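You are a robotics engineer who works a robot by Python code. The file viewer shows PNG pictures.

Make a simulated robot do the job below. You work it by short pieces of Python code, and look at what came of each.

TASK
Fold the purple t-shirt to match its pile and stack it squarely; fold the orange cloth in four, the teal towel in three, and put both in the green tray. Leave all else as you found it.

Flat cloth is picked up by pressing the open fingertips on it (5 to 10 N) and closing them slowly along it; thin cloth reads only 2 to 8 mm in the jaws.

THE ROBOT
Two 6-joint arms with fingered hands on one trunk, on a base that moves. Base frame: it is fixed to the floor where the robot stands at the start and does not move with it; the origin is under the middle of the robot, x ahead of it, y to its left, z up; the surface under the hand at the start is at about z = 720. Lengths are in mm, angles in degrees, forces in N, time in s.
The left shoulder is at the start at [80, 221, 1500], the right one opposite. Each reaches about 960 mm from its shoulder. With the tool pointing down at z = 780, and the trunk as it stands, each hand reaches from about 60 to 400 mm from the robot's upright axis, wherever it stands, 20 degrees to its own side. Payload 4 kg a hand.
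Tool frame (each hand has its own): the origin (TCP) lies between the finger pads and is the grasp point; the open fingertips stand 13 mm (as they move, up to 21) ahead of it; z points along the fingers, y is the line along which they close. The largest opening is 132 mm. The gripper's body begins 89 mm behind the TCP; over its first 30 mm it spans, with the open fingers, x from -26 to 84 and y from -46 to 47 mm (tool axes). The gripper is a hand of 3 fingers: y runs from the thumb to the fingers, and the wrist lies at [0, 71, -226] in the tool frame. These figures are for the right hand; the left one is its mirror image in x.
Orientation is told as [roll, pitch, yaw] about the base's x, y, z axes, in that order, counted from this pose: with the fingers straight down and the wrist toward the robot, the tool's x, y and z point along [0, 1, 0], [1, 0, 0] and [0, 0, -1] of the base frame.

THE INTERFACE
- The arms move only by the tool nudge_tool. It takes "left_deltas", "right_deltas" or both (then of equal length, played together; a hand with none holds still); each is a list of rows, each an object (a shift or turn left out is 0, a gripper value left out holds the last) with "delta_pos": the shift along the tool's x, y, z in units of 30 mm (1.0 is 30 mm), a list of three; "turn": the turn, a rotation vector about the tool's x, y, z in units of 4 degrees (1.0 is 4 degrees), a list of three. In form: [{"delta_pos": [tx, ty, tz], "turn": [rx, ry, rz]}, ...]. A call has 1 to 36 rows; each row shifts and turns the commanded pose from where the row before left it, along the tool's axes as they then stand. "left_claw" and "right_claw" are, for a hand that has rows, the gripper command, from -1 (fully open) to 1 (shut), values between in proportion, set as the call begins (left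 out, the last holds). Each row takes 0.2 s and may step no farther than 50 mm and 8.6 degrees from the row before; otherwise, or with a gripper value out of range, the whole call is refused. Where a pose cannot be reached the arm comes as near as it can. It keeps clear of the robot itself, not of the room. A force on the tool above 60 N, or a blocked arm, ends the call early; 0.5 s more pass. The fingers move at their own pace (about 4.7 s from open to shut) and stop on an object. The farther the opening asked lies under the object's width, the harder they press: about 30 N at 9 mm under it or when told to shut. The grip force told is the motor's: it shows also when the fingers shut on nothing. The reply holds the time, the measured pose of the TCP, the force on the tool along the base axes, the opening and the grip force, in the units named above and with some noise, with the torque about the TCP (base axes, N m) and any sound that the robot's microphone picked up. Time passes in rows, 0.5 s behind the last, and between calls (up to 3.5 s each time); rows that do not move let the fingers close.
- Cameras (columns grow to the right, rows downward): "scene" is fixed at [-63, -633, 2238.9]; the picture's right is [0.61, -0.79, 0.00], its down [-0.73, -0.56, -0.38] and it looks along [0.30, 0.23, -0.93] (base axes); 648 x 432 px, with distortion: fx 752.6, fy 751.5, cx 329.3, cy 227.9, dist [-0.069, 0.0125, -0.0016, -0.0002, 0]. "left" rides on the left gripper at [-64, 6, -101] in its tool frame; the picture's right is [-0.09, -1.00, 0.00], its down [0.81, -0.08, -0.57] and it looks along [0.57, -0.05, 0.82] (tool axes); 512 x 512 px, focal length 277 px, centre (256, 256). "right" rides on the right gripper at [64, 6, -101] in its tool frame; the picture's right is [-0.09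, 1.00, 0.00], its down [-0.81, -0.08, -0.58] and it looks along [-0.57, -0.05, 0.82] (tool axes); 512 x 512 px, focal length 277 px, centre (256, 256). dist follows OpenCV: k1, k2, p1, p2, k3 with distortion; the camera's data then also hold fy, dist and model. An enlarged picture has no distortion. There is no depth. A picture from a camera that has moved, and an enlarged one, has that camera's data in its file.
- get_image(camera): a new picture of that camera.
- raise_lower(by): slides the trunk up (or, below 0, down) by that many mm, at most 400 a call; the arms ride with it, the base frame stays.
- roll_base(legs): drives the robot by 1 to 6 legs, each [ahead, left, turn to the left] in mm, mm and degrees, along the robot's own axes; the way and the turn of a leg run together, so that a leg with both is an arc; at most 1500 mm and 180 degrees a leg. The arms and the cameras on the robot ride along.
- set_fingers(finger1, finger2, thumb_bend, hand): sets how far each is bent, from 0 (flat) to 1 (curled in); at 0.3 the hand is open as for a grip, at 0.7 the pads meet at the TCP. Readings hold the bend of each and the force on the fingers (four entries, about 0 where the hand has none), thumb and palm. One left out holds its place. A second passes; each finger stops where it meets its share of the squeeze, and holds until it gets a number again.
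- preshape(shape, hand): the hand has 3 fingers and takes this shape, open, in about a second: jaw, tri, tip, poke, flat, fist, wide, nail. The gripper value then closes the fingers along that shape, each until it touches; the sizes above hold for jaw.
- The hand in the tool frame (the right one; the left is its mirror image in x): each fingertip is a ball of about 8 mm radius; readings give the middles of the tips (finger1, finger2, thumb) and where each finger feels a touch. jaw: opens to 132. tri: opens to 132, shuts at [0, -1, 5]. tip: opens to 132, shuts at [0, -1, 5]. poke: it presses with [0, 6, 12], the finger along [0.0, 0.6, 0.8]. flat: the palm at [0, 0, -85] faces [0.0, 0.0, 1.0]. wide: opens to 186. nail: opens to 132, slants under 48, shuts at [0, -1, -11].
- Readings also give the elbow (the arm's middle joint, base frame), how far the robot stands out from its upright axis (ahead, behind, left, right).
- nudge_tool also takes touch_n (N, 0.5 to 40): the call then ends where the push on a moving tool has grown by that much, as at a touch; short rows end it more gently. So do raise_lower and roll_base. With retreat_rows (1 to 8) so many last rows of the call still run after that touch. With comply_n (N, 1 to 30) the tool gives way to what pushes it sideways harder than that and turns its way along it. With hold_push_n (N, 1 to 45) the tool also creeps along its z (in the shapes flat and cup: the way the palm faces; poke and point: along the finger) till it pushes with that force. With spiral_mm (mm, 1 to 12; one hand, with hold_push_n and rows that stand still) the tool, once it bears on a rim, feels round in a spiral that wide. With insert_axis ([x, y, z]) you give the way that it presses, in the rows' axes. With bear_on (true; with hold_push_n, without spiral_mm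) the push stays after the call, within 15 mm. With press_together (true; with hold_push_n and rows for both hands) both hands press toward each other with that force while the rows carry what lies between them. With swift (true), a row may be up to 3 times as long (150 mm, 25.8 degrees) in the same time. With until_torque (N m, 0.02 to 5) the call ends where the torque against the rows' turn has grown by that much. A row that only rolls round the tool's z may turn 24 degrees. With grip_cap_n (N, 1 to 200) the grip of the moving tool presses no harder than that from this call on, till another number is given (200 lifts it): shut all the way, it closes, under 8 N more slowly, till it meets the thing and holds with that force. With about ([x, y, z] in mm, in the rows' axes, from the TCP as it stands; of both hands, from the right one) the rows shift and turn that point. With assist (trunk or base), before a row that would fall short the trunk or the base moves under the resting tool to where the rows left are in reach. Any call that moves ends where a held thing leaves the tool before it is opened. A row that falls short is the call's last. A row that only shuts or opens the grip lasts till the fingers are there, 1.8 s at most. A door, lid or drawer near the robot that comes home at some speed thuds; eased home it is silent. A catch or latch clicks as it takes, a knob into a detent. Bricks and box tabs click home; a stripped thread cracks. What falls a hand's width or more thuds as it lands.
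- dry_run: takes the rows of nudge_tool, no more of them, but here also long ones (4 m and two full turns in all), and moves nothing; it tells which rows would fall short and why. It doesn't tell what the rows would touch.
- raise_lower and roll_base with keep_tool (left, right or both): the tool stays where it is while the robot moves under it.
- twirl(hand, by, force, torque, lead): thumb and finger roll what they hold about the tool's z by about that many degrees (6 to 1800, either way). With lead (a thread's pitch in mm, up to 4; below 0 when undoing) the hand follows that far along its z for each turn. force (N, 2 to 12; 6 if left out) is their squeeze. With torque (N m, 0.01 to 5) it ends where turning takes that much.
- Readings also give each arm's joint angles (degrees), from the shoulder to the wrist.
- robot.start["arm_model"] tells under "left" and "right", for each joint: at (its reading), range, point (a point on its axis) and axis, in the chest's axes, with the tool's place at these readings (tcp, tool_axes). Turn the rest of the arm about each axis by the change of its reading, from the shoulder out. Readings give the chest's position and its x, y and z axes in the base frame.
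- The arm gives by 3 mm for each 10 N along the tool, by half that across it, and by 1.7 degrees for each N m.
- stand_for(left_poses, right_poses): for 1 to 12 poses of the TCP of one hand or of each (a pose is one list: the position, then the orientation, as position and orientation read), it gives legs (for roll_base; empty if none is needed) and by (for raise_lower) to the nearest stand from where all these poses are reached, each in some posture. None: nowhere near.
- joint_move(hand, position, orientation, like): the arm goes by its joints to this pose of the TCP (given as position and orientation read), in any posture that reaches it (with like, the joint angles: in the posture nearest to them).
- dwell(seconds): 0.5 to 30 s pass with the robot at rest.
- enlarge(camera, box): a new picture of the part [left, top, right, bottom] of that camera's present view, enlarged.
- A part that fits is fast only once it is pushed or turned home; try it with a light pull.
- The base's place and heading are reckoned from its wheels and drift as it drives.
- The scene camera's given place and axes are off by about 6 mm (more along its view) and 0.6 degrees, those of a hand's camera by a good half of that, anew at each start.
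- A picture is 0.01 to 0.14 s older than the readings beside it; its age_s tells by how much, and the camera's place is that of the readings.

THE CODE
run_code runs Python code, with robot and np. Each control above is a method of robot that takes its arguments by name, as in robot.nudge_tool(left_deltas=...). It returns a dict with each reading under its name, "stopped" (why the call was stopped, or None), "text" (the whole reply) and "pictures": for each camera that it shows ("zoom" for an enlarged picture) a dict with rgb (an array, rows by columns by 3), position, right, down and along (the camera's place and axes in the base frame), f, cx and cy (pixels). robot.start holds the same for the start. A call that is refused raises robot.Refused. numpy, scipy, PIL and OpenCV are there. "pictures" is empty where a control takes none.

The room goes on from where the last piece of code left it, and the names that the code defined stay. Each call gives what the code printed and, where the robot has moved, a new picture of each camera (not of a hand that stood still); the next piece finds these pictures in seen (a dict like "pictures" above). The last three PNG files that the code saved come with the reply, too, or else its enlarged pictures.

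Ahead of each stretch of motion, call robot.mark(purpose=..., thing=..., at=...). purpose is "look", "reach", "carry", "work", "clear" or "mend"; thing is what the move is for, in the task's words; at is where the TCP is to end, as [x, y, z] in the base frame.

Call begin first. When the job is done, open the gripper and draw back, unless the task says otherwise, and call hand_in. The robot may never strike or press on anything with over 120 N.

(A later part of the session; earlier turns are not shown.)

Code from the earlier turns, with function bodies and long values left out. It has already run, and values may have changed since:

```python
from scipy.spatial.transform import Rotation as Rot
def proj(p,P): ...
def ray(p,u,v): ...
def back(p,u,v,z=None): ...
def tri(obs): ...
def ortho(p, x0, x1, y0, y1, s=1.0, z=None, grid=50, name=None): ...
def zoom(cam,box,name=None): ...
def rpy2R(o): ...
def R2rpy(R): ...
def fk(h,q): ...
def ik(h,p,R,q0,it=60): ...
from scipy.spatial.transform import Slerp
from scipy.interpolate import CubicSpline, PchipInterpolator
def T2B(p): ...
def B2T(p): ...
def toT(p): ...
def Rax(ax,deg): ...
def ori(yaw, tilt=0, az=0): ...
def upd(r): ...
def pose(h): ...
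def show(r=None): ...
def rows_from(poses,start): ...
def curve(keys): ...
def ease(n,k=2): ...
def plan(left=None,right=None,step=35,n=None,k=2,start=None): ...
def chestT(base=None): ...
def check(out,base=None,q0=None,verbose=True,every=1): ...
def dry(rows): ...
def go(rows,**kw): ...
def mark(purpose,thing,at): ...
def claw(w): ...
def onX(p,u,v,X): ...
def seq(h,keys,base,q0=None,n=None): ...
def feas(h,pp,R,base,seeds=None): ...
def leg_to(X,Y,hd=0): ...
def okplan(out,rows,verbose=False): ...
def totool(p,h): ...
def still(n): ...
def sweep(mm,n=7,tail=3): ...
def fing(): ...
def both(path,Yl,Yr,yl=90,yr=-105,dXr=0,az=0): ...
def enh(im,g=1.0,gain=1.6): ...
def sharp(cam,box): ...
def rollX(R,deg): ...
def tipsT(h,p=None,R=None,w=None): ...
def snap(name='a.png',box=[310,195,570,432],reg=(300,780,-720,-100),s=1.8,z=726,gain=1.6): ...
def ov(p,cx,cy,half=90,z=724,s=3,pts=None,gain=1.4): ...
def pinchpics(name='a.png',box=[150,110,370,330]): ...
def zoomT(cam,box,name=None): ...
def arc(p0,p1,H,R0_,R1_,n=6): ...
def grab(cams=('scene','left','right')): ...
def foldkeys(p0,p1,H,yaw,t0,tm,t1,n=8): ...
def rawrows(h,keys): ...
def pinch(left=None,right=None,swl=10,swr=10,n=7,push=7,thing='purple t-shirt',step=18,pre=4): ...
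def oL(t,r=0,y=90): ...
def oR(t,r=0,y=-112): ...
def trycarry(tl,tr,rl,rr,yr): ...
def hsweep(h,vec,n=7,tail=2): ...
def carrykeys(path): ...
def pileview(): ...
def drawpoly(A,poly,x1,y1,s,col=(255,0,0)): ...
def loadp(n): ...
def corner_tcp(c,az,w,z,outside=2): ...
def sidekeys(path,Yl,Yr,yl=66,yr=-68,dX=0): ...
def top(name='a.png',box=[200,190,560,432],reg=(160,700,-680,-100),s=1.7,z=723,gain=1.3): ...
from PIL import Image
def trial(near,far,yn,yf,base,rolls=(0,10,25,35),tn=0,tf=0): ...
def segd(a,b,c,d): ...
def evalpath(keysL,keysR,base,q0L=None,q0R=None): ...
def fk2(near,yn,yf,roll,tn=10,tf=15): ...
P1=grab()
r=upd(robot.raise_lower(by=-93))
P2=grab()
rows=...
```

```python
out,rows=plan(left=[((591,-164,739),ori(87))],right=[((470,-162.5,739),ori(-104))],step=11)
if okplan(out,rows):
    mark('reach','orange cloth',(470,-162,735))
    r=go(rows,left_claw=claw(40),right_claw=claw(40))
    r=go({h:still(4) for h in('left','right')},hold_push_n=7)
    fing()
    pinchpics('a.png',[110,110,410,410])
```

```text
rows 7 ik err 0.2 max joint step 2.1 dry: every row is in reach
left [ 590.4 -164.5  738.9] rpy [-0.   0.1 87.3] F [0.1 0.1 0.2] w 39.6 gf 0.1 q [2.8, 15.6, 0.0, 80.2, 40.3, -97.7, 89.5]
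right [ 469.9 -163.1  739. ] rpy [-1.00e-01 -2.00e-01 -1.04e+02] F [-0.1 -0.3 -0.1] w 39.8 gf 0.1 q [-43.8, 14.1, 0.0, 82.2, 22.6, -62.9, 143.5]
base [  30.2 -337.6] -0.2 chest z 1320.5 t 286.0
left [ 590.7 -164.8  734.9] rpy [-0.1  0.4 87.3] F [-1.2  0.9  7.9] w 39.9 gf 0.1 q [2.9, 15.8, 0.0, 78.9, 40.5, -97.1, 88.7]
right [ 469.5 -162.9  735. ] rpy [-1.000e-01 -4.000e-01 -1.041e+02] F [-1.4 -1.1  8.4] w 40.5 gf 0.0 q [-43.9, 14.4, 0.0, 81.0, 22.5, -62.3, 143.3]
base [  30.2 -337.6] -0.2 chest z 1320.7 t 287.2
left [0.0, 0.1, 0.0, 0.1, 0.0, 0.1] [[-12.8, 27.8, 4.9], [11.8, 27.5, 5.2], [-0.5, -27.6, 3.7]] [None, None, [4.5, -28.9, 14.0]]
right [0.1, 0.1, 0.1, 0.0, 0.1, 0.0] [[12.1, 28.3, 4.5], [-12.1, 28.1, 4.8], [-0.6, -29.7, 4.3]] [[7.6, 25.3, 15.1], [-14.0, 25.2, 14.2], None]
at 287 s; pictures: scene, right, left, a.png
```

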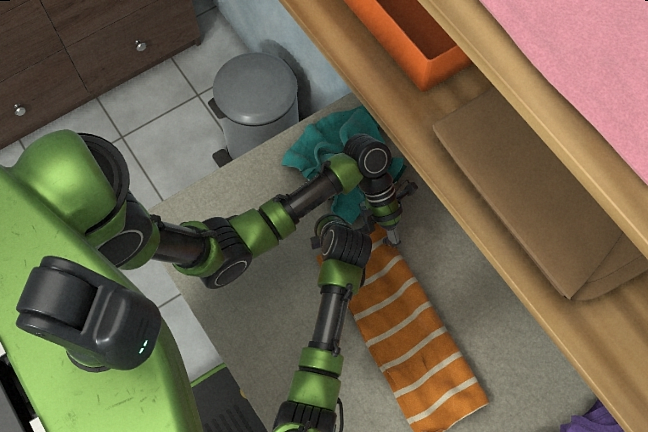

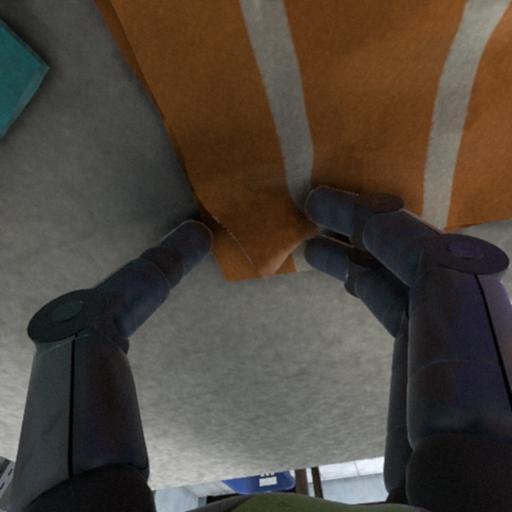

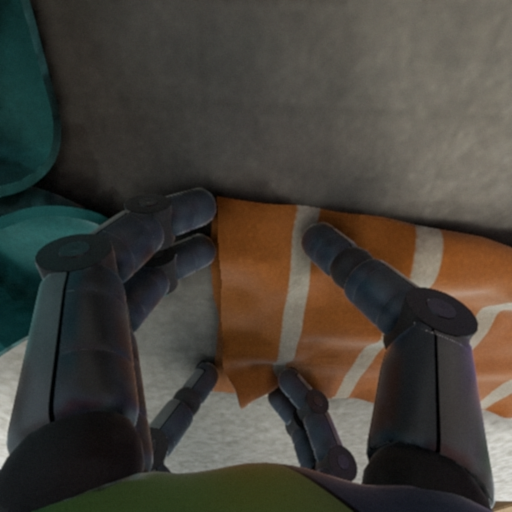

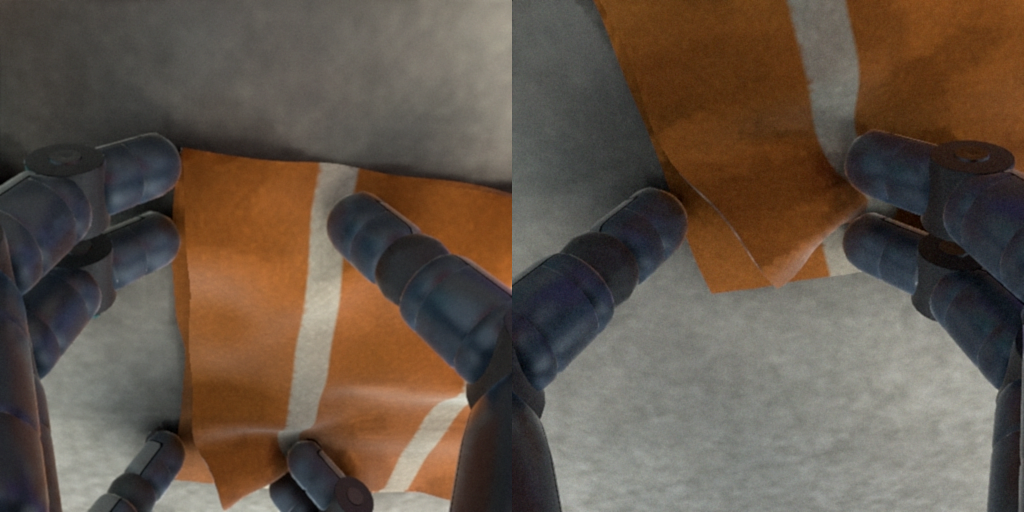

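```python
mark('work','orange cloth',(470,-174,734))
tl=[{'delta_pos':[0,0,0],'turn':[0.25,0,0]}]*2+still(1)
tr=[{'delta_pos':[0,0,0],'turn':[-0.28,0,0]}]*2+still(1)
r=go({'left':tl,'right':tr},hold_push_n=7)
fing()
print(tipsT('left').round(1),tipsT('right').round(1))
```

```text
left [ 591.  -163.9  735. ] rpy [-0.1  1.6 87.2] F [-1.   1.8  7.2] w 39.3 gf 0.1 q [3.6, 16.0, 0.0, 78.4, 41.7, -97.4, 88.1]
right [ 469.7 -162.2  735.1] rpy [   0.2   -2.  -104.2] F [-0.5  0.2  7.4] w 39.9 gf 0.0 q [-44.4, 15.2, 0.0, 80.2, 20.9, -63.2, 144.5]
base [  30.3 -337.5] -0.2 chest z 1320.6 t 288.2
left [2.3, 2.8, 0.0, 0.0, 0.1, 0.0] [[-12.8, 27.8, 4.9], [12.6, 27.3, 4.9], [-0.3, -29.4, 4.1]] [[-10.9, 26.6, 13.5], [11.9, 27.1, 14.1], None]
right [0.0, 0.0, 0.1, 0.0, 4.8, 0.0] [[12.1, 28.3, 4.5], [-12.1, 28.1, 4.8], [-0.6, -29.7, 4.3]] [None, None, [-0.9, -31.2, 14.0]]
[[ 605.1 -136.9  729.3]
 [ 579.7 -136.1  729.3]
 [ 589.8 -193.4  731.7]] [[ 474.4 -192.7  731.6]
 [ 451.  -186.6  731.2]
 [ 476.3 -133.4  729.8]]
at 288 s; pictures: scene
```

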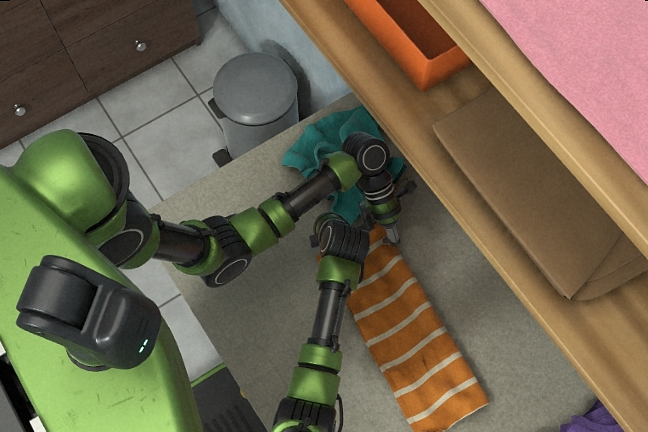

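```python
r=go({'left':sweep(13,7,3),'right':sweep(-13,7,3)},hold_push_n=8,left_claw=1,right_claw=1)
fing()
pinchpics('a.png',[110,110,410,410])
```

```text
left [ 591.3 -176.3  735.5] rpy [-0.2  1.7 87.2] F [-0.8  3.2 10.1] w 0.0 gf 21.5 q [2.1, 15.8, 0.0, 78.8, 41.8, -96.4, 89.3]
right [ 466.9 -174.7  735.3] rpy [   0.4   -2.1 -104.2] F [ 1.5 -0.   5.5] w 0.0 gf 30.2 q [-43.7, 13.4, 0.0, 82.8, 21.0, -64.2, 143.9]
base [  30.3 -337.5] -0.2 chest z 1320.6 t 290.8
left [1.1, 3.1, 0.0, 0.1, 0.0, 0.0] [[-12.2, 3.9, 5.5], [12.4, 4.7, 6.5], [0.3, -13.2, 3.3]] [[-10.5, 2.9, 15.5], [13.1, 3.8, 15.3], None]
right [0.1, 0.1, 0.0, 0.0, 0.0, 0.0] [[11.8, 3.5, 4.8], [-12.3, 3.9, 5.0], [0.2, -7.3, 4.2]] [None, None, [-0.9, -31.2, 14.0]]
at 291 s; pictures: scene, right, left, a.png
```

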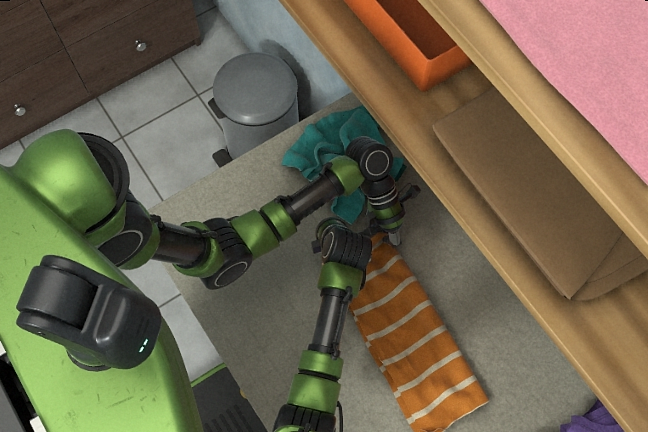

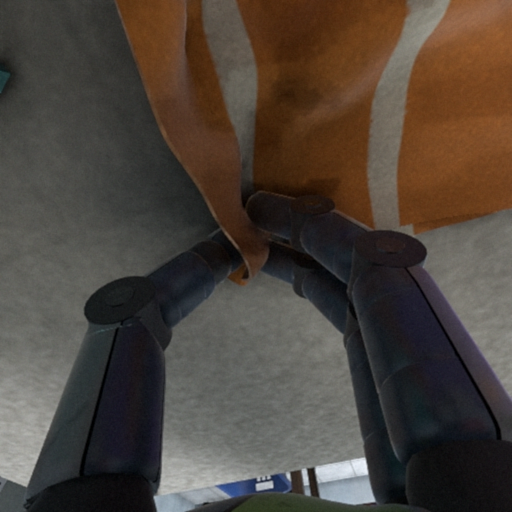

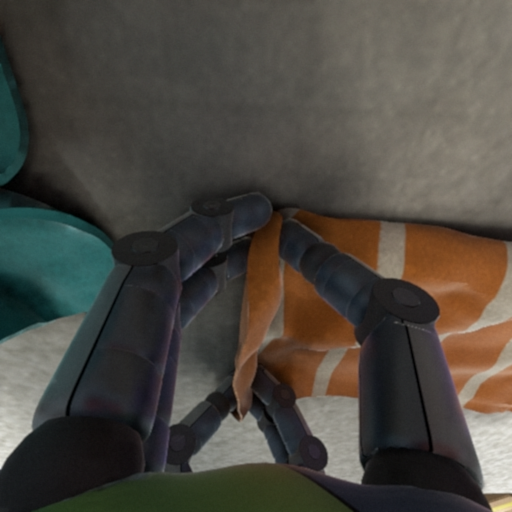

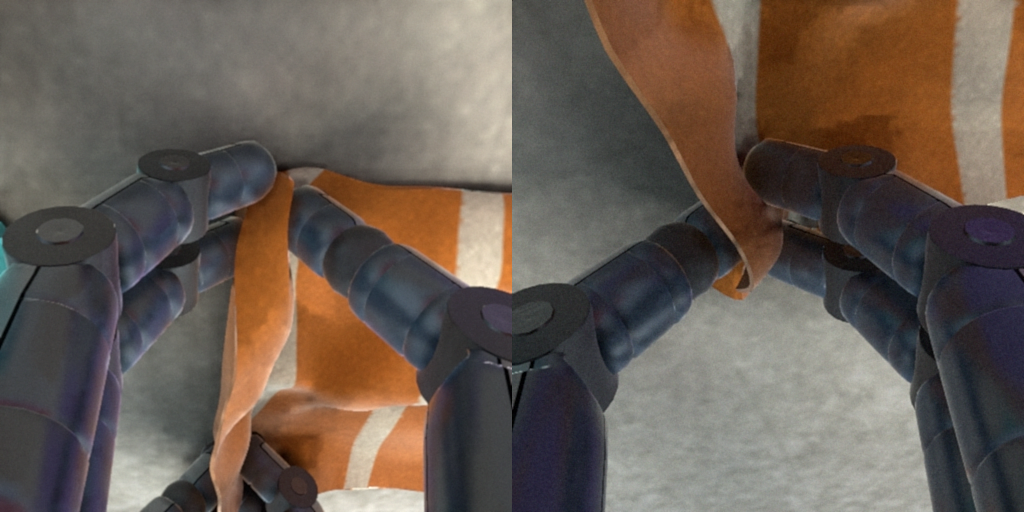

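```python
pl,Rl=pose('left');pr,Rr=pose('right')
def halfkeys(p0,p1,H,yaw,r0,r1,n=8):
    ks=[]
    for i in range(1,n+1):
        a=np.pi*i/n;s=(1-np.cos(a))/2
        ks.append((np.array(p0,float)*(1-s)+np.array(p1,float)*s+[0,0,H*np.sin(a)],rollX(ori(yaw),r0+(r1-r0)*s**1.3)))
    return ks
Lk=halfkeys(pl,(559,-540,756),120,87,0,28);Rk=halfkeys(pr,(435,-535,756),120,-104,0,28)
out,rows=plan(left=Lk,right=Rk,step=22,k=3)
ok=okplan(out,rows,verbose=True)
```

```text
Traceback (most recent call last):
  File "code108", line 9, in <module>
    out,rows=plan(left=Lk,right=Rk,step=22,k=3)
             ~~~~^^^^^^^^^^^^^^^^^^^^^^^^^^^^^^
  File "code6", line 54, in plan
    out={h:[c[1](t) for t in ease(n,k)] for h,c in cs.items()}
            ~~~~^^^
  File "code6", line 41, in <lambda>
    return (lambda t:(f(min(1,max(0,t))),g(min(1,max(0,t))).as_matrix())),w.sum()
                                         ~^^^^^^^^^^^^^^^^^
ValueError: Interpolation times must be within the range [0.0, 0.9999999999999999], both inclusive.
at 291 s; pictures: none, as the robot has not moved
```

```python
def curve(keys):
    P=np.array([k[0] for k in keys],float);Rs=Rot.from_matrix([k[1] for k in keys])
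    d=np.linalg.norm(np.diff(P,axis=0),axis=1);a=np.degrees((Rs[:-1].inv()*Rs[1:]).magnitude())
    w=np.maximum(np.maximum(d,a*4.5),1e-3);s=np.r_[0,np.cumsum(w)]/w.sum();s[-1]=1.0
    f=PchipInterpolator(s,P);g=Slerp(s,Rs)
    return (lambda t:(f(min(1,max(0,t))),g(min(1,max(0,t))).as_matrix())),w.sum()
out,rows=plan(left=Lk,right=Rk,step=22,k=3)
ok=okplan(out,rows,verbose=True)
```

```text
l 0 [ 591. -177.  741.] q [  2.  16.  79.  42. -97.  90.] e 0.0 elb [ 250. -110.  971.] wr [ 594. -101.  965.]
l 3 [ 590. -193.  787.] q [  -1.   17.   87.   40. -101.   97.] e 0.0 elb [ 252. -117.  972.] wr [ 594. -124. 1013.]
l 6 [ 586. -241.  831.] q [  -8.   18.   93.   38. -103.  107.] e 0.0 elb [ 259. -136.  975.] wr [ 589. -182. 1060.]
l 9 [ 580. -301.  856.] q [ -17.   21.   93.   33. -103.  115.] e 0.0 elb [ 270. -163.  984.] wr [ 584. -258. 1088.]
l 12 [ 575. -365.  866.] q [ -26.   25.   89.   26. -101.  121.] e 0.0 elb [ 283. -199.  997.] wr [ 578. -342. 1101.]
l 15 [ 569. -429.  860.] q [-34.  31.  78.  20. -97. 126.] e 0.0 elb [ 295. -241. 1019.] wr [ 573. -430. 1097.]
l 18 [ 563. -490.  836.] q [-41.  39.  61.  14. -90. 130.] e 0.0 elb [ 308. -287. 1052.] wr [ 567. -513. 1071.]
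l 21 [ 560. -532.  789.] q [-45.  50.  31.  11. -74. 130.] e 0.2 elb [ 329. -336. 1110.] wr [ 563. -572. 1022.]
l 23 [ 559. -539.  762.] q [-46.  53.  21.  10. -67. 130.] e 12.8 elb [ 334. -347. 1128.] wr [ 556. -575.  999.]
l 24 [ 559. -540.  756.] q [-46.  52.  22.  10. -67. 130.] e 14.4 elb [ 332. -344. 1122.] wr [ 554. -574.  995.]
r 0 [ 467. -175.  741.] q [-43.  13.  84.  22. -65. 144.] e 0.0 elb [ 199. -472.  965.] wr [ 450. -236.  969.]
r 3 [ 465. -191.  786.] q [-41.  11.  94.  23. -71. 144.] e 0.0 elb [ 191. -485.  961.] wr [ 448. -261. 1011.]
r 6 [ 461. -238.  830.] q [-35.   7. 106.  28. -79. 143.] e 0.0 elb [ 175. -509.  953.] wr [ 444. -319. 1052.]
r 9 [ 456. -297.  856.] q [-26.   1. 116.  35. -85. 138.] e 0.0 elb [ 151. -535.  947.] wr [ 439. -393. 1071.]
r 12 [ 450. -361.  866.] q [-14.  -3. 122.  45. -90. 131.] e 0.0 elb [ 123. -553.  945.] wr [ 433. -475. 1072.]
r 15 [ 445. -426.  860.] q [  0.  -7. 122.  56. -95. 121.] e 0.0 elb [ 102. -556.  944.] wr [ 428. -559. 1055.]
r 18 [ 439. -485.  836.] q [  14.   -8.  116.   65. -102.  111.] e 0.0 elb [  96. -553.  945.] wr [ 422. -637. 1017.]
r 21 [ 436. -527.  788.] q [  23.   -7.  105.   68. -106.  100.] e 0.0 elb [ 103. -554.  944.] wr [ 419. -691.  958.]
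r 24 [ 435. -535.  756.] q [  25.   -6.   99.   67. -105.   94.] e 0.1 elb [ 107. -556.  944.] wr [ 418. -701.  923.]
rows 25 ik err 14.4 max joint step 17.1 dry: left hand would fall short: row 24, 25 (row 24: the arm is stretched; short by 7.0 mm and 0.0 degrees; the last pose is in reach with the trunk moved by -50.0 mm; with assist the robot looks for a place from which the rows are in reach)
at 291 s; pictures: scene
```

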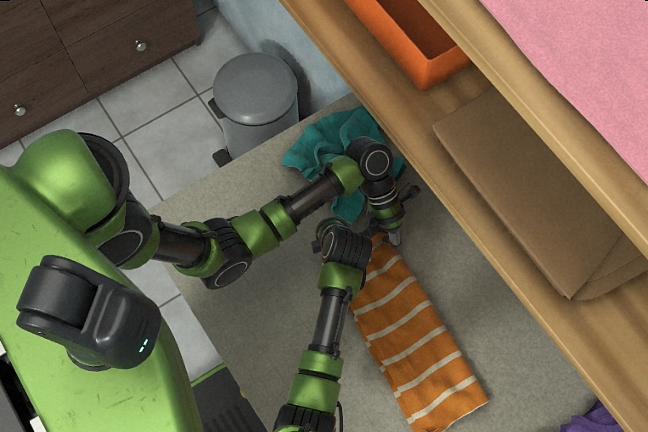

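```python
def halfkeys(p0,p1,H,yaw,r1,t1,n=8):
    ks=[]
    for i in range(1,n+1):
        a=np.pi*i/n;s=(1-np.cos(a))/2
        ks.append((np.array(p0,float)*(1-s)+np.array(p1,float)*s+[0,0,H*np.sin(a)],rollX(ori(yaw,t1*s**.7),r1*s**1.3)))
    return ks
Lk=halfkeys(pl,(559,-538,796),100,87,28,8);Rk=halfkeys(pr,(435,-533,796),100,-104,28,8)
out,rows=plan(left=Lk,right=Rk,step=22,k=3)
ok=okplan(out,rows)
print(evalpath([Lk[3],Lk[5]]+[((559,-538,756),Lk[-1][1]),((555,-590,748),Lk[-1][1])],[Rk[3],Rk[5]]+[((435,-533,756),Rk[-1][1]),((431,-585,748),Rk[-1][1])],(30,-337.5,-.2,1280)))
seq('left',[((559,-538,756),Lk[-1][1]),((555,-590,748),Lk[-1][1]),((555,-590,748),rollX(ori(87,8),15))],(30,-337.5,-.2,1280))
seq('right',[((435,-533,756),Rk[-1][1]),((431,-585,748),Rk[-1][1])],(30,-337.5,-.2,1280))
print([np.round(p) for p,R in out['left']])
```

```text
rows 24 ik err 0.2 max joint step 7.2 dry: every row is in reach
(np.float64(13.5), 120, 1)
l [ 559 -538  756] q [-48.  44.  43.   5. -76. 130.] e 0.0 elb [ 302. -329. 1039.] wr [ 531. -581.  987.]
l [ 555 -590  748] q [-51.  64.   3.   5. -55. 132.] e 13.5 elb [ 330. -390. 1151.] wr [ 520. -623.  984.]
l [ 555 -590  748] q [ -48.   64.    8.   17.  -50. -172.] e 243.3 elb [ 343. -378. 1150.] wr [ 552. -611. 1006.]
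r [ 435 -533  756] q [  26.  -10.  109.   70. -103.   94.] e 0.0 elb [  79. -543.  905.] wr [ 387. -697.  919.]
r [ 431 -585  748] q [  35.   -7.  104.   70. -110.   90.] e 0.0 elb [ 100. -553.  904.] wr [ 383. -749.  911.]
[array([ 591., -177.,  741.]), array([ 591., -180.,  752.]), array([ 590., -186.,  767.]), array([ 590., -196.,  785.]), array([ 588., -211.,  801.]), array([ 587., -228.,  814.]), array([ 585., -246.,  826.]), array([ 583., -265.,  837.]), array([ 582., -285.,  845.]), array([ 580., -305.,  853.]), array([ 578., -325.,  859.]), array([ 576., -346.,  864.]), array([ 574., -368.,  867.]), array([ 572., -389.,  868.]), array([ 570., -411.,  869.]), array([ 568., -432.,  870.]), array([ 567., -454.,  867.]), array([ 565., -475.,  861.]), array([ 563., -495.,  854.]), array([ 561., -514.,  842.]), array([ 560., -527.,  827.]), array([ 559., -534.,  813.]), array([ 559., -537.,  802.]), array([ 559., -538.,  796.])]
at 291 s; pictures: scene
```

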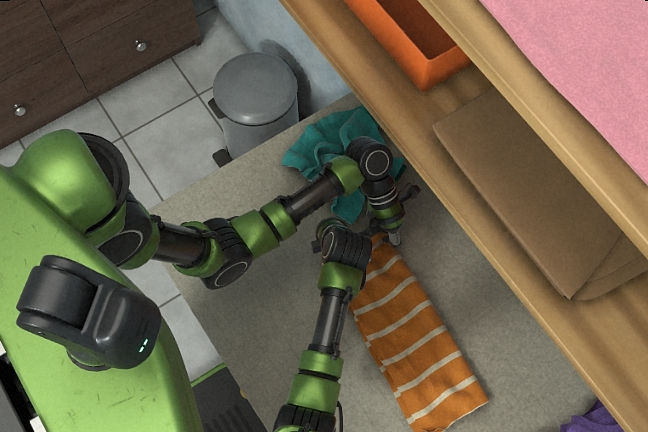

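```python
def RR(yaw,t,r): return rollX(ori(yaw,t),r)
half1=[(-183,770,2,0),(-215,815,4,2),(-270,848,7,5),(-335,862,9,9)]
Lk=[((591+(Y+176)*0.088,Y,z),RR(87,t,r)) for Y,z,t,r in half1]
Rk=[((467+(Y+176)*0.088,Y+2,z),RR(-104,t,r)) for Y,z,t,r in half1]
half2=[(-455,845,11,17),(-505,808,12,24),(-538,758,12,28)]
Lk2=[((591+(Y+176)*0.088,Y,z),RR(87,t,r)) for Y,z,t,r in half2+[(-590,748,12,28)]]
Rk2=[((467+(Y+176)*0.088,Y+5,z),RR(-104,t,r)) for Y,z,t,r in half2+[(-590,748,12,28)]]
print(evalpath(Lk2,Rk2,(30,-408,-.2,1320)))
out,rows=plan(left=Lk,right=Rk,step=22,k=3)
if okplan(out,rows):
    mark('work','orange cloth',(559,-538,758))
    r=go(rows)
    P3=grab()
    Image.fromarray(enh(np.hstack([P3['left']['rgb'],P3['right']['rgb']]),gain=1.3)).resize((1536,768),Image.LANCZOS).save('h.png')
    zoomT('scene',[320,210,520,430],'a.png')
```

```text
(np.float64(0.3), 123, 20)
rows 14 ik err 0.3 max joint step 4.7 dry: every row is in reach
left [ 575.6 -336.4  858.2] rpy [-8.2 -9.  86.8] F [-0.1  1.  -0.5] w 0.0 gf 30.4 q [-22.8, 17.0, 0.0, 99.3, 26.9, -97.3, 114.2]
right [ 453.9 -333.6  859.7] rpy [   6.2   10.6 -103.9] F [-0.2  0.3 -0.7] w 0.0 gf 29.9 q [-23.1, -6.4, 0.0, 123.9, 35.2, -79.7, 130.8]
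base [  30.2 -337.6] -0.2 chest z 1320.5 t 294.9
at 295 s; pictures: scene, right, left, h.png, a.png
```

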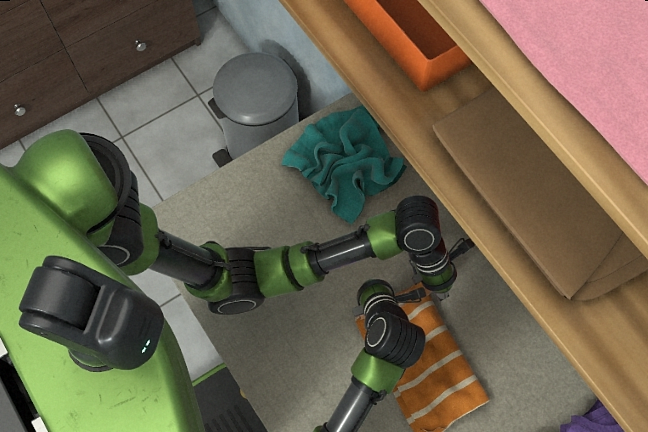

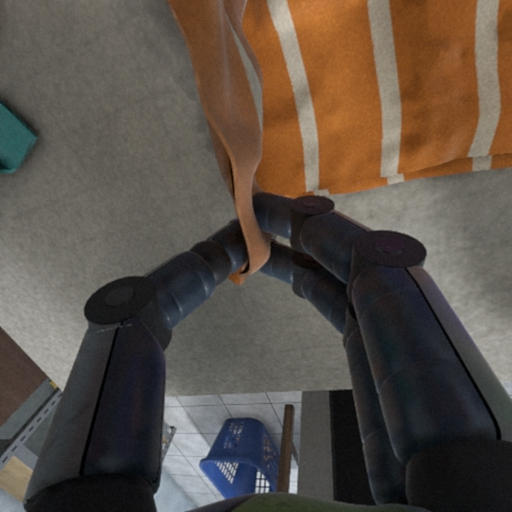

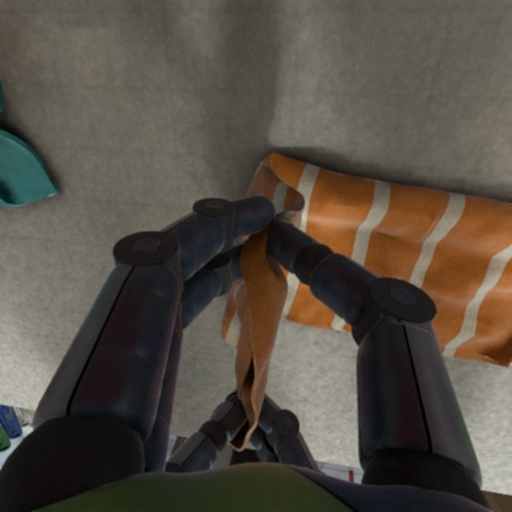

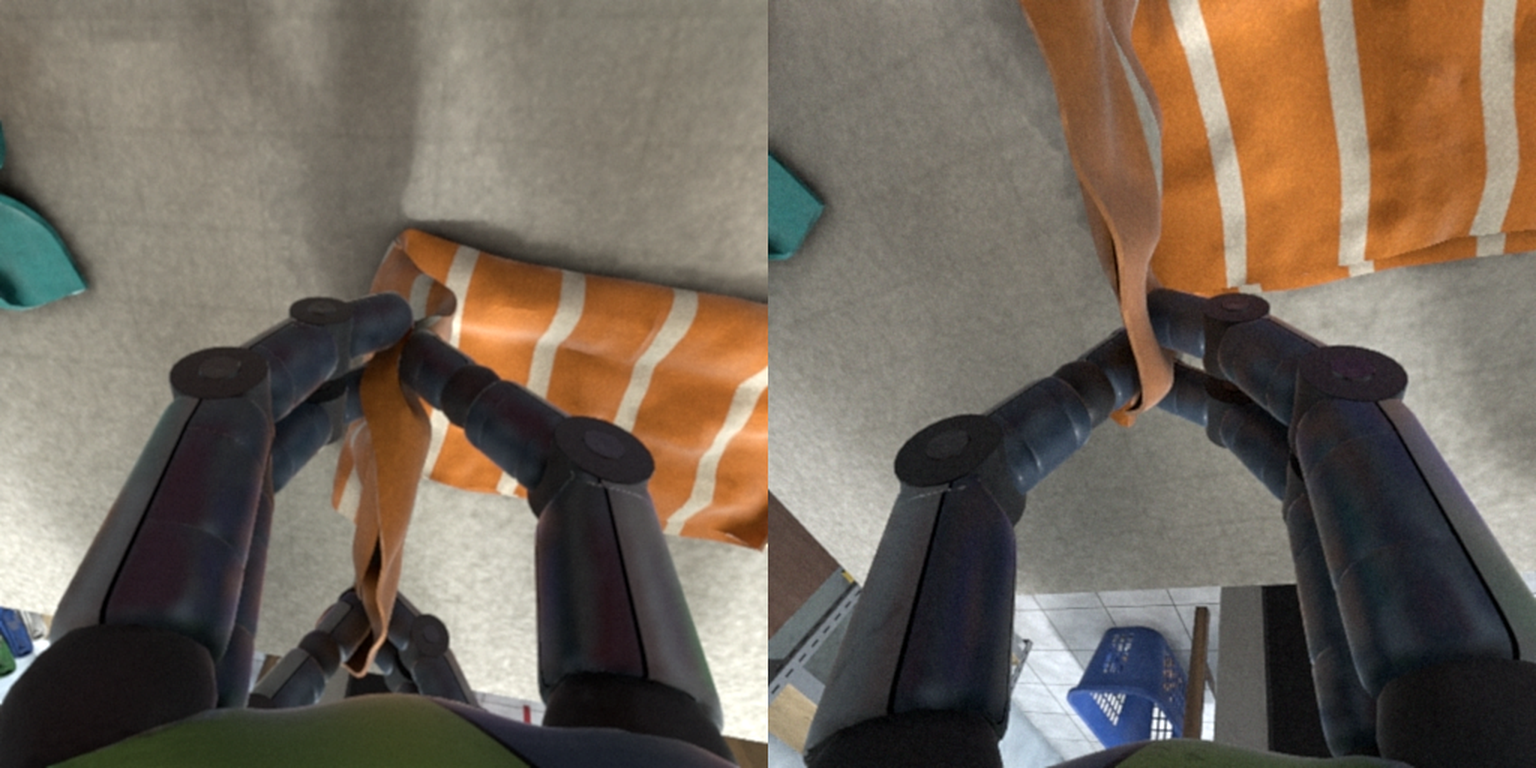

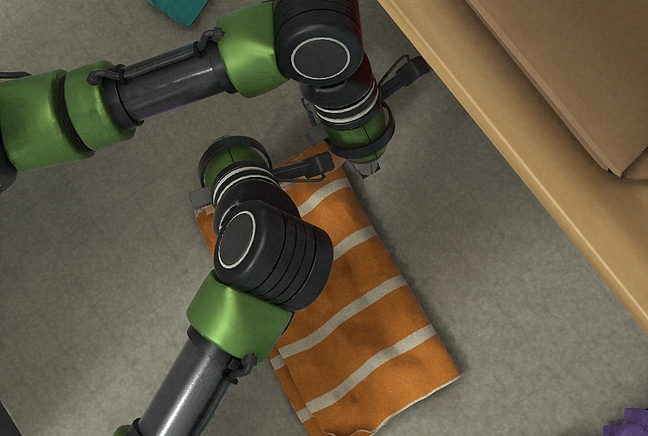

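```python
ZT=zoomT('scene',[270,95,420,235],'t.png')
r=upd(robot.roll_base(legs=[leg_to(30,-408,-0.2)])); show(r)
P4=grab()
half2=[(-455,845,11,17),(-503,808,12,24),(-530,764,12,28)]
Lk=[((591+(Y+176)*0.088,Y,z),RR(87,t,r)) for Y,z,t,r in half2]
Rk=[((468+(Y+176)*0.088,Y+4,z),RR(-104,t,r)) for Y,z,t,r in half2]
out,rows=plan(left=Lk,right=Rk,step=20,k=3)
if okplan(out,rows):
    r=go(rows)
    P5=grab()
    Image.fromarray(enh(np.hstack([P5['left']['rgb'],P5['right']['rgb']]),gain=1.3)).resize((1536,768),Image.LANCZOS).save('h.png')
    Image.fromarray(np.hstack([ov(P4['left'],490,-480,half=150,z=724,s=2),ov(P5['left'],490,-480,half=150,z=726,s=2)])).save('b.png')
    top('a.png',box=[330,230,540,432],reg=(350,650,-650,-300),s=2.4,z=728)
```

```text
left [ 576.1 -404.4  858.1] rpy [-8.4 -9.3 87. ] F [ 0.3  0.5 -0.7] w 0.0 gf 29.8 q [-23.0, 17.0, 0.0, 99.3, 26.5, -97.3, 114.1]
right [ 454.2 -402.2  859.1] rpy [   6.2   10.5 -103.8] F [-0.2  0.3 -0.9] w 0.0 gf 30.1 q [-23.0, -6.4, 0.0, 123.8, 35.2, -79.6, 130.8]
base [  28.1 -406.4] 0.0 chest z 1320.5 t 296.8
rows 12 ik err 0.2 max joint step 5.3 dry: every row is in reach
left [ 559.2 -530.8  763.9] rpy [-10.6 -28.4  86.6] F [ 0.3  1.5 -0.2] w 0.0 gf 29.9 q [-43.7, 28.7, 0.0, 65.0, 3.9, -79.6, 124.0]
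right [ 436.9 -526.7  763.9] rpy [   4.3   30.  -105.8] F [-0.2  1.1 -1.3] w 0.0 gf 30.3 q [13.0, -17.3, 0.0, 109.1, 69.8, -84.6, 89.8]
base [  28.1 -406.4] 0.0 chest z 1320.5 t 299.8
at 300 s; pictures: scene, right, left, h.png, b.png, a.png
```

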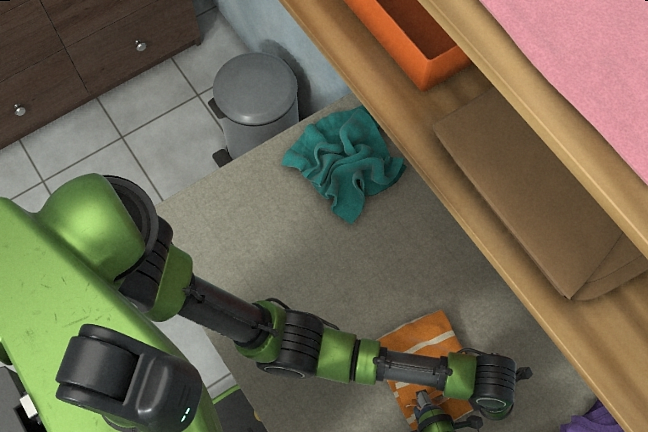

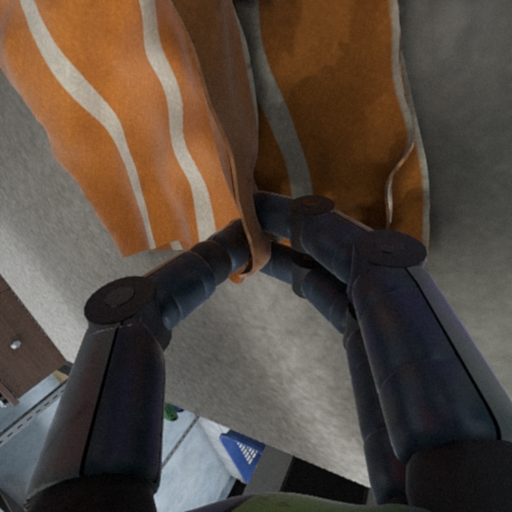

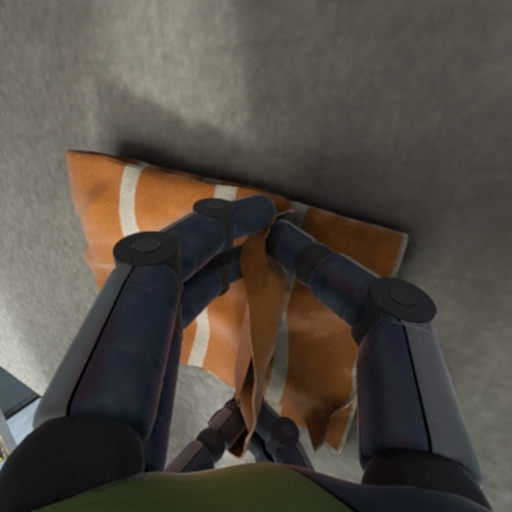

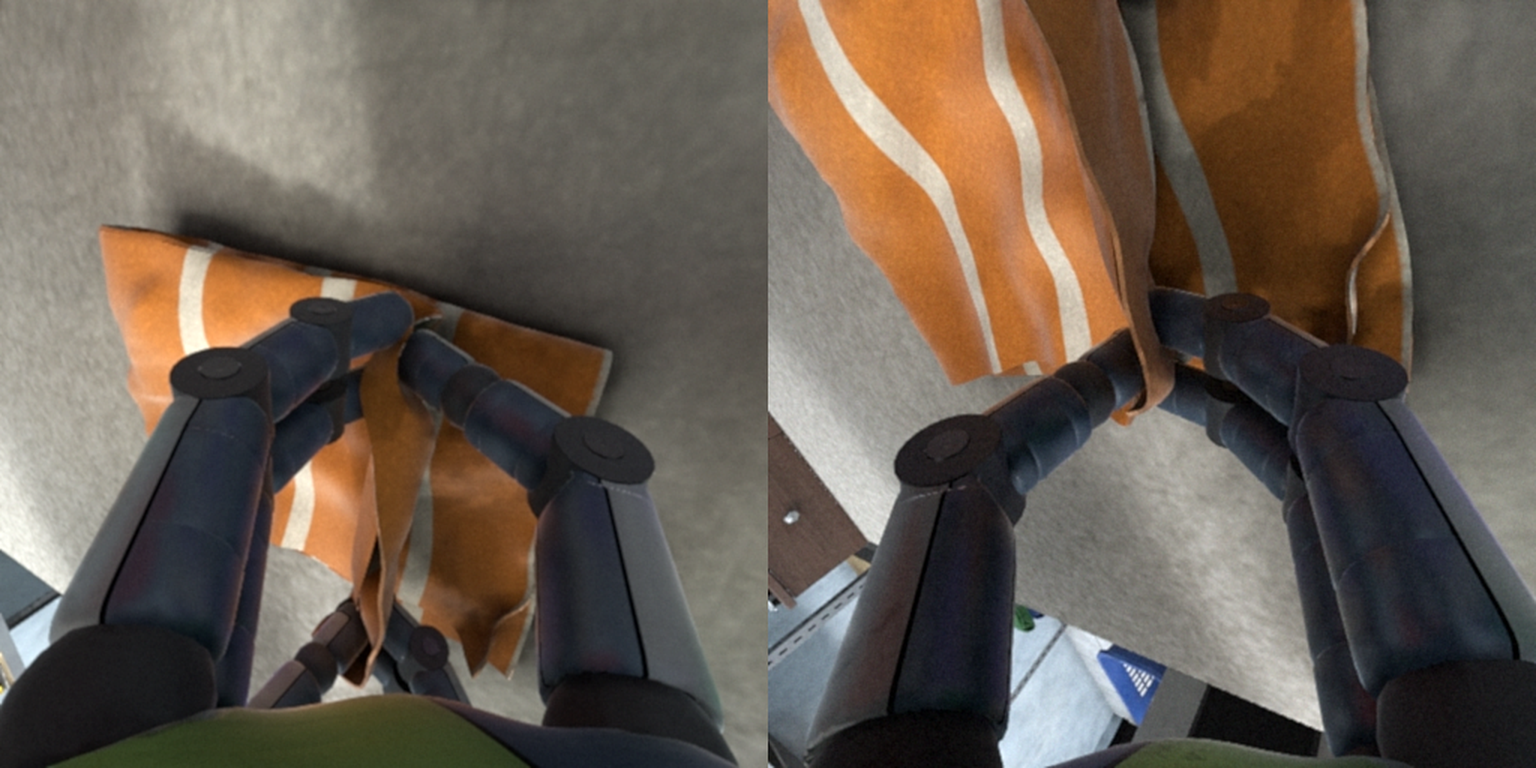

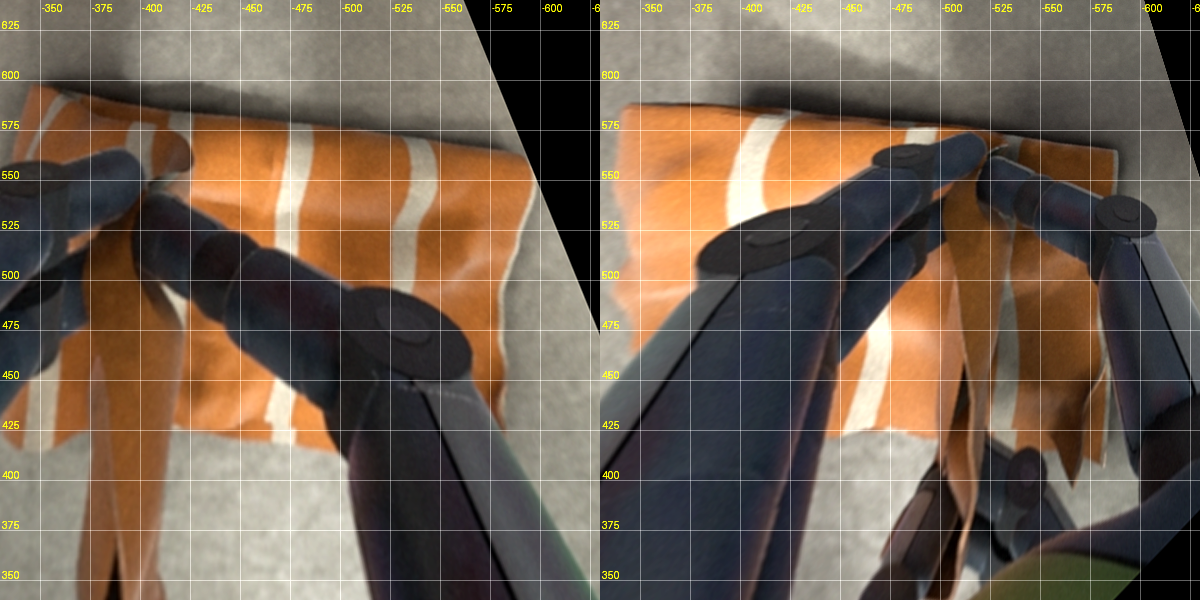

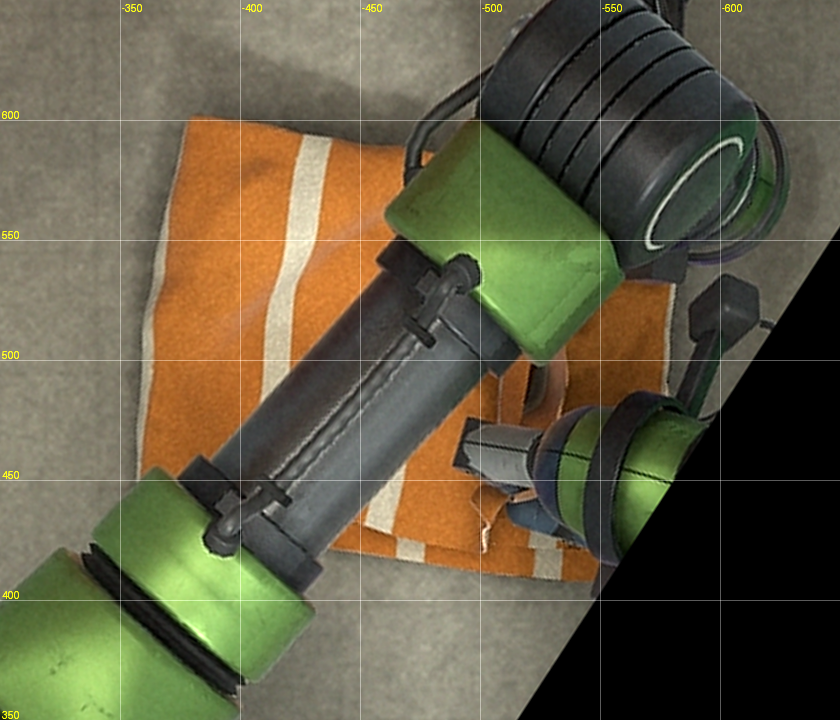

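```python
out,rows=plan(left=[((558,-538,754),RR(87,12,28))],right=[((435,-537,753),RR(-104,12,28))],step=8,k=1)
if okplan(out,rows):
    r=go(rows)
    out,rows=plan(left=[((556,-565,751),RR(87,12,24)),((553,-600,753),RR(87,13,16))],right=[((432,-563,750),RR(-104,12,24)),((429,-596,751),RR(-104,13,16))],step=11,k=2)
    rows={h:still(2)+v for h,v in rows.items()}
    if okplan(out,rows):
        mark('clear','orange cloth',(553,-600,753))
        r=go(rows,left_claw=claw(22),right_claw=claw(22))
        P6=grab()
        Image.fromarray(enh(np.hstack([P6['left']['rgb'],P6['right']['rgb']]),gain=1.3)).resize((1536,768),Image.LANCZOS).save('h.png')
        top('a.png',box=[330,230,540,432],reg=(350,650,-650,-300),s=2.4,z=728)
```

```text
rows 3 ik err 0.1 max joint step 2.0 dry: every row is in reach
left [ 558.5 -538.4  754. ] rpy [ -9.9 -28.8  86.4] F [ 0.4  1.2 -0.2] w 0.0 gf 30.3 q [-44.2, 30.2, 0.0, 60.9, 3.9, -77.6, 124.6]
right [ 435.4 -536.9  752.8] rpy [   4.3   30.  -105.8] F [ 0.4  1.1 -1.8] w 0.0 gf 29.9 q [15.2, -17.0, 0.0, 107.0, 70.1, -86.1, 87.4]
base [  28.1 -406.4] 0.0 chest z 1320.5 t 300.7
rows 10 ik err 0.2 max joint step 2.1 dry: every row is in reach
left [ 553.2 -599.3  752.9] rpy [-12.6 -17.   87.5] F [ 0.4  1.3 -0.9] w 22.6 gf 0.0 q [-46.0, 30.2, 0.0, 61.1, 10.7, -67.9, 125.3]
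right [ 428.1 -596.4  750.8] rpy [   8.6   19.  -104.6] F [-0.9  1.  -1. ] w 23.2 gf 0.0 q [20.7, -17.9, 0.0, 112.2, 59.5, -90.8, 84.9]
base [  28.1 -406.4] 0.0 chest z 1320.5 t 303.8
at 304 s; pictures: scene, right, left, h.png, a.png
```

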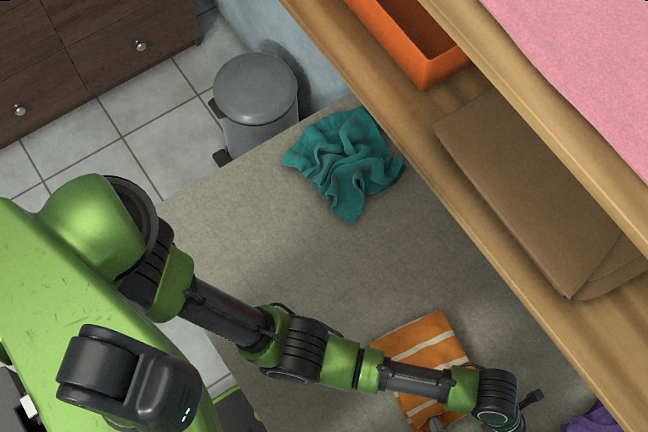

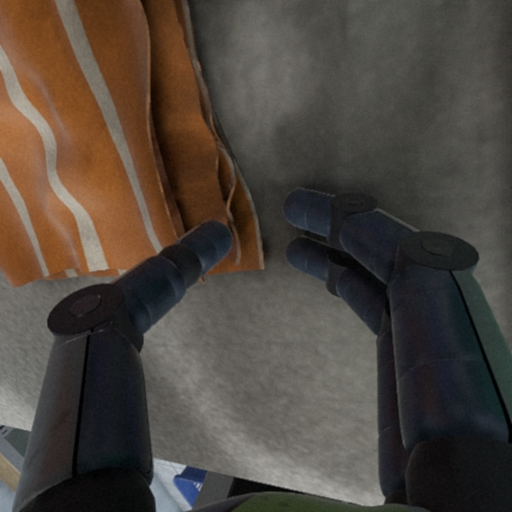

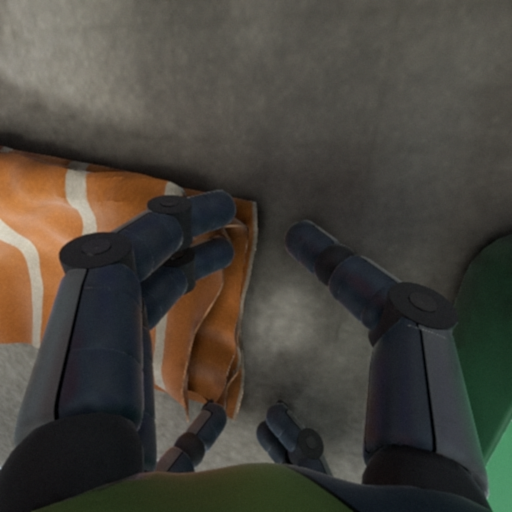

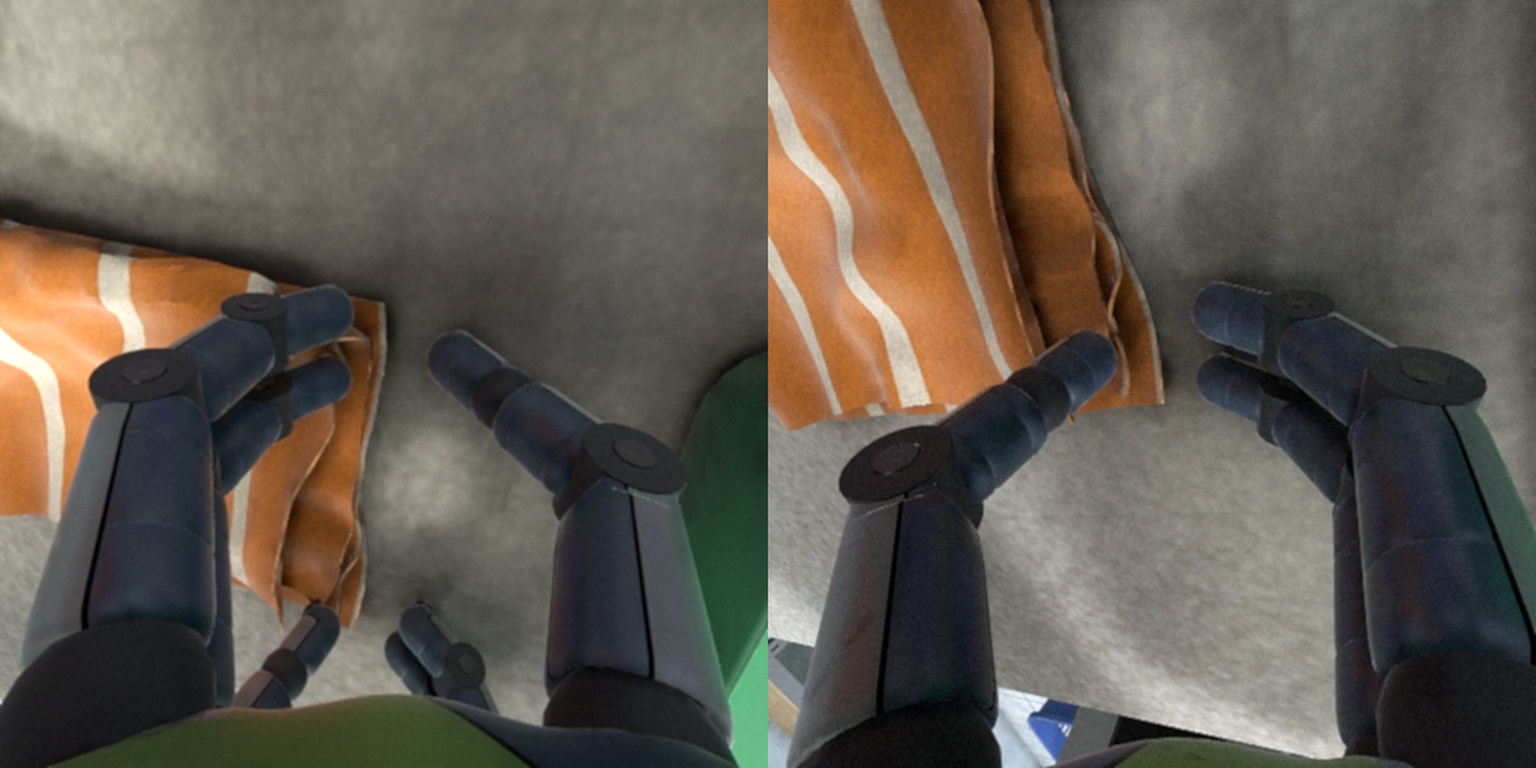

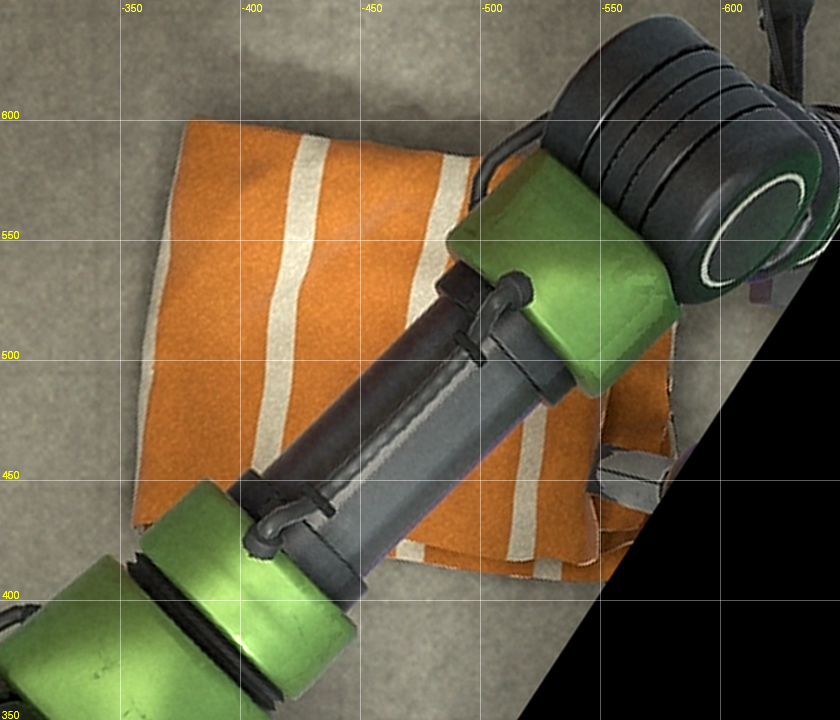

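```python
zl=zoomT('left',[130,170,290,430]);zr=zoomT('right',[80,0,300,300])
print(zl['rgb'].shape,zr['rgb'].shape)
Image.fromarray(enh(zl['rgb'],gain=1.6)).resize((zl['rgb'].shape[1]*2,zl['rgb'].shape[0]*2)).save('a.png')
Image.fromarray(enh(zr['rgb'],gain=1.6)).resize((zr['rgb'].shape[1]*2,zr['rgb'].shape[0]*2)).save('b.png')
print(tipsT('left').round(1),tipsT('right').round(1),P6['left']['position'],P6['right']['position'])
```

```text
(512, 512, 3) (512, 512, 3)
[[ 567.1 -581.4  756.8]
 [ 543.3 -577.9  751.2]
 [ 553.  -616.7  743. ]] [[ 436.2 -615.8  741.5]
 [ 414.4 -609.2  737.9]
 [ 433.7 -576.7  753.2]] [ 593.3086088  -628.54239692  862.1       ] [ 465.04493109 -648.21849871  852.2       ]
at 304 s; pictures: a.png, b.png
```

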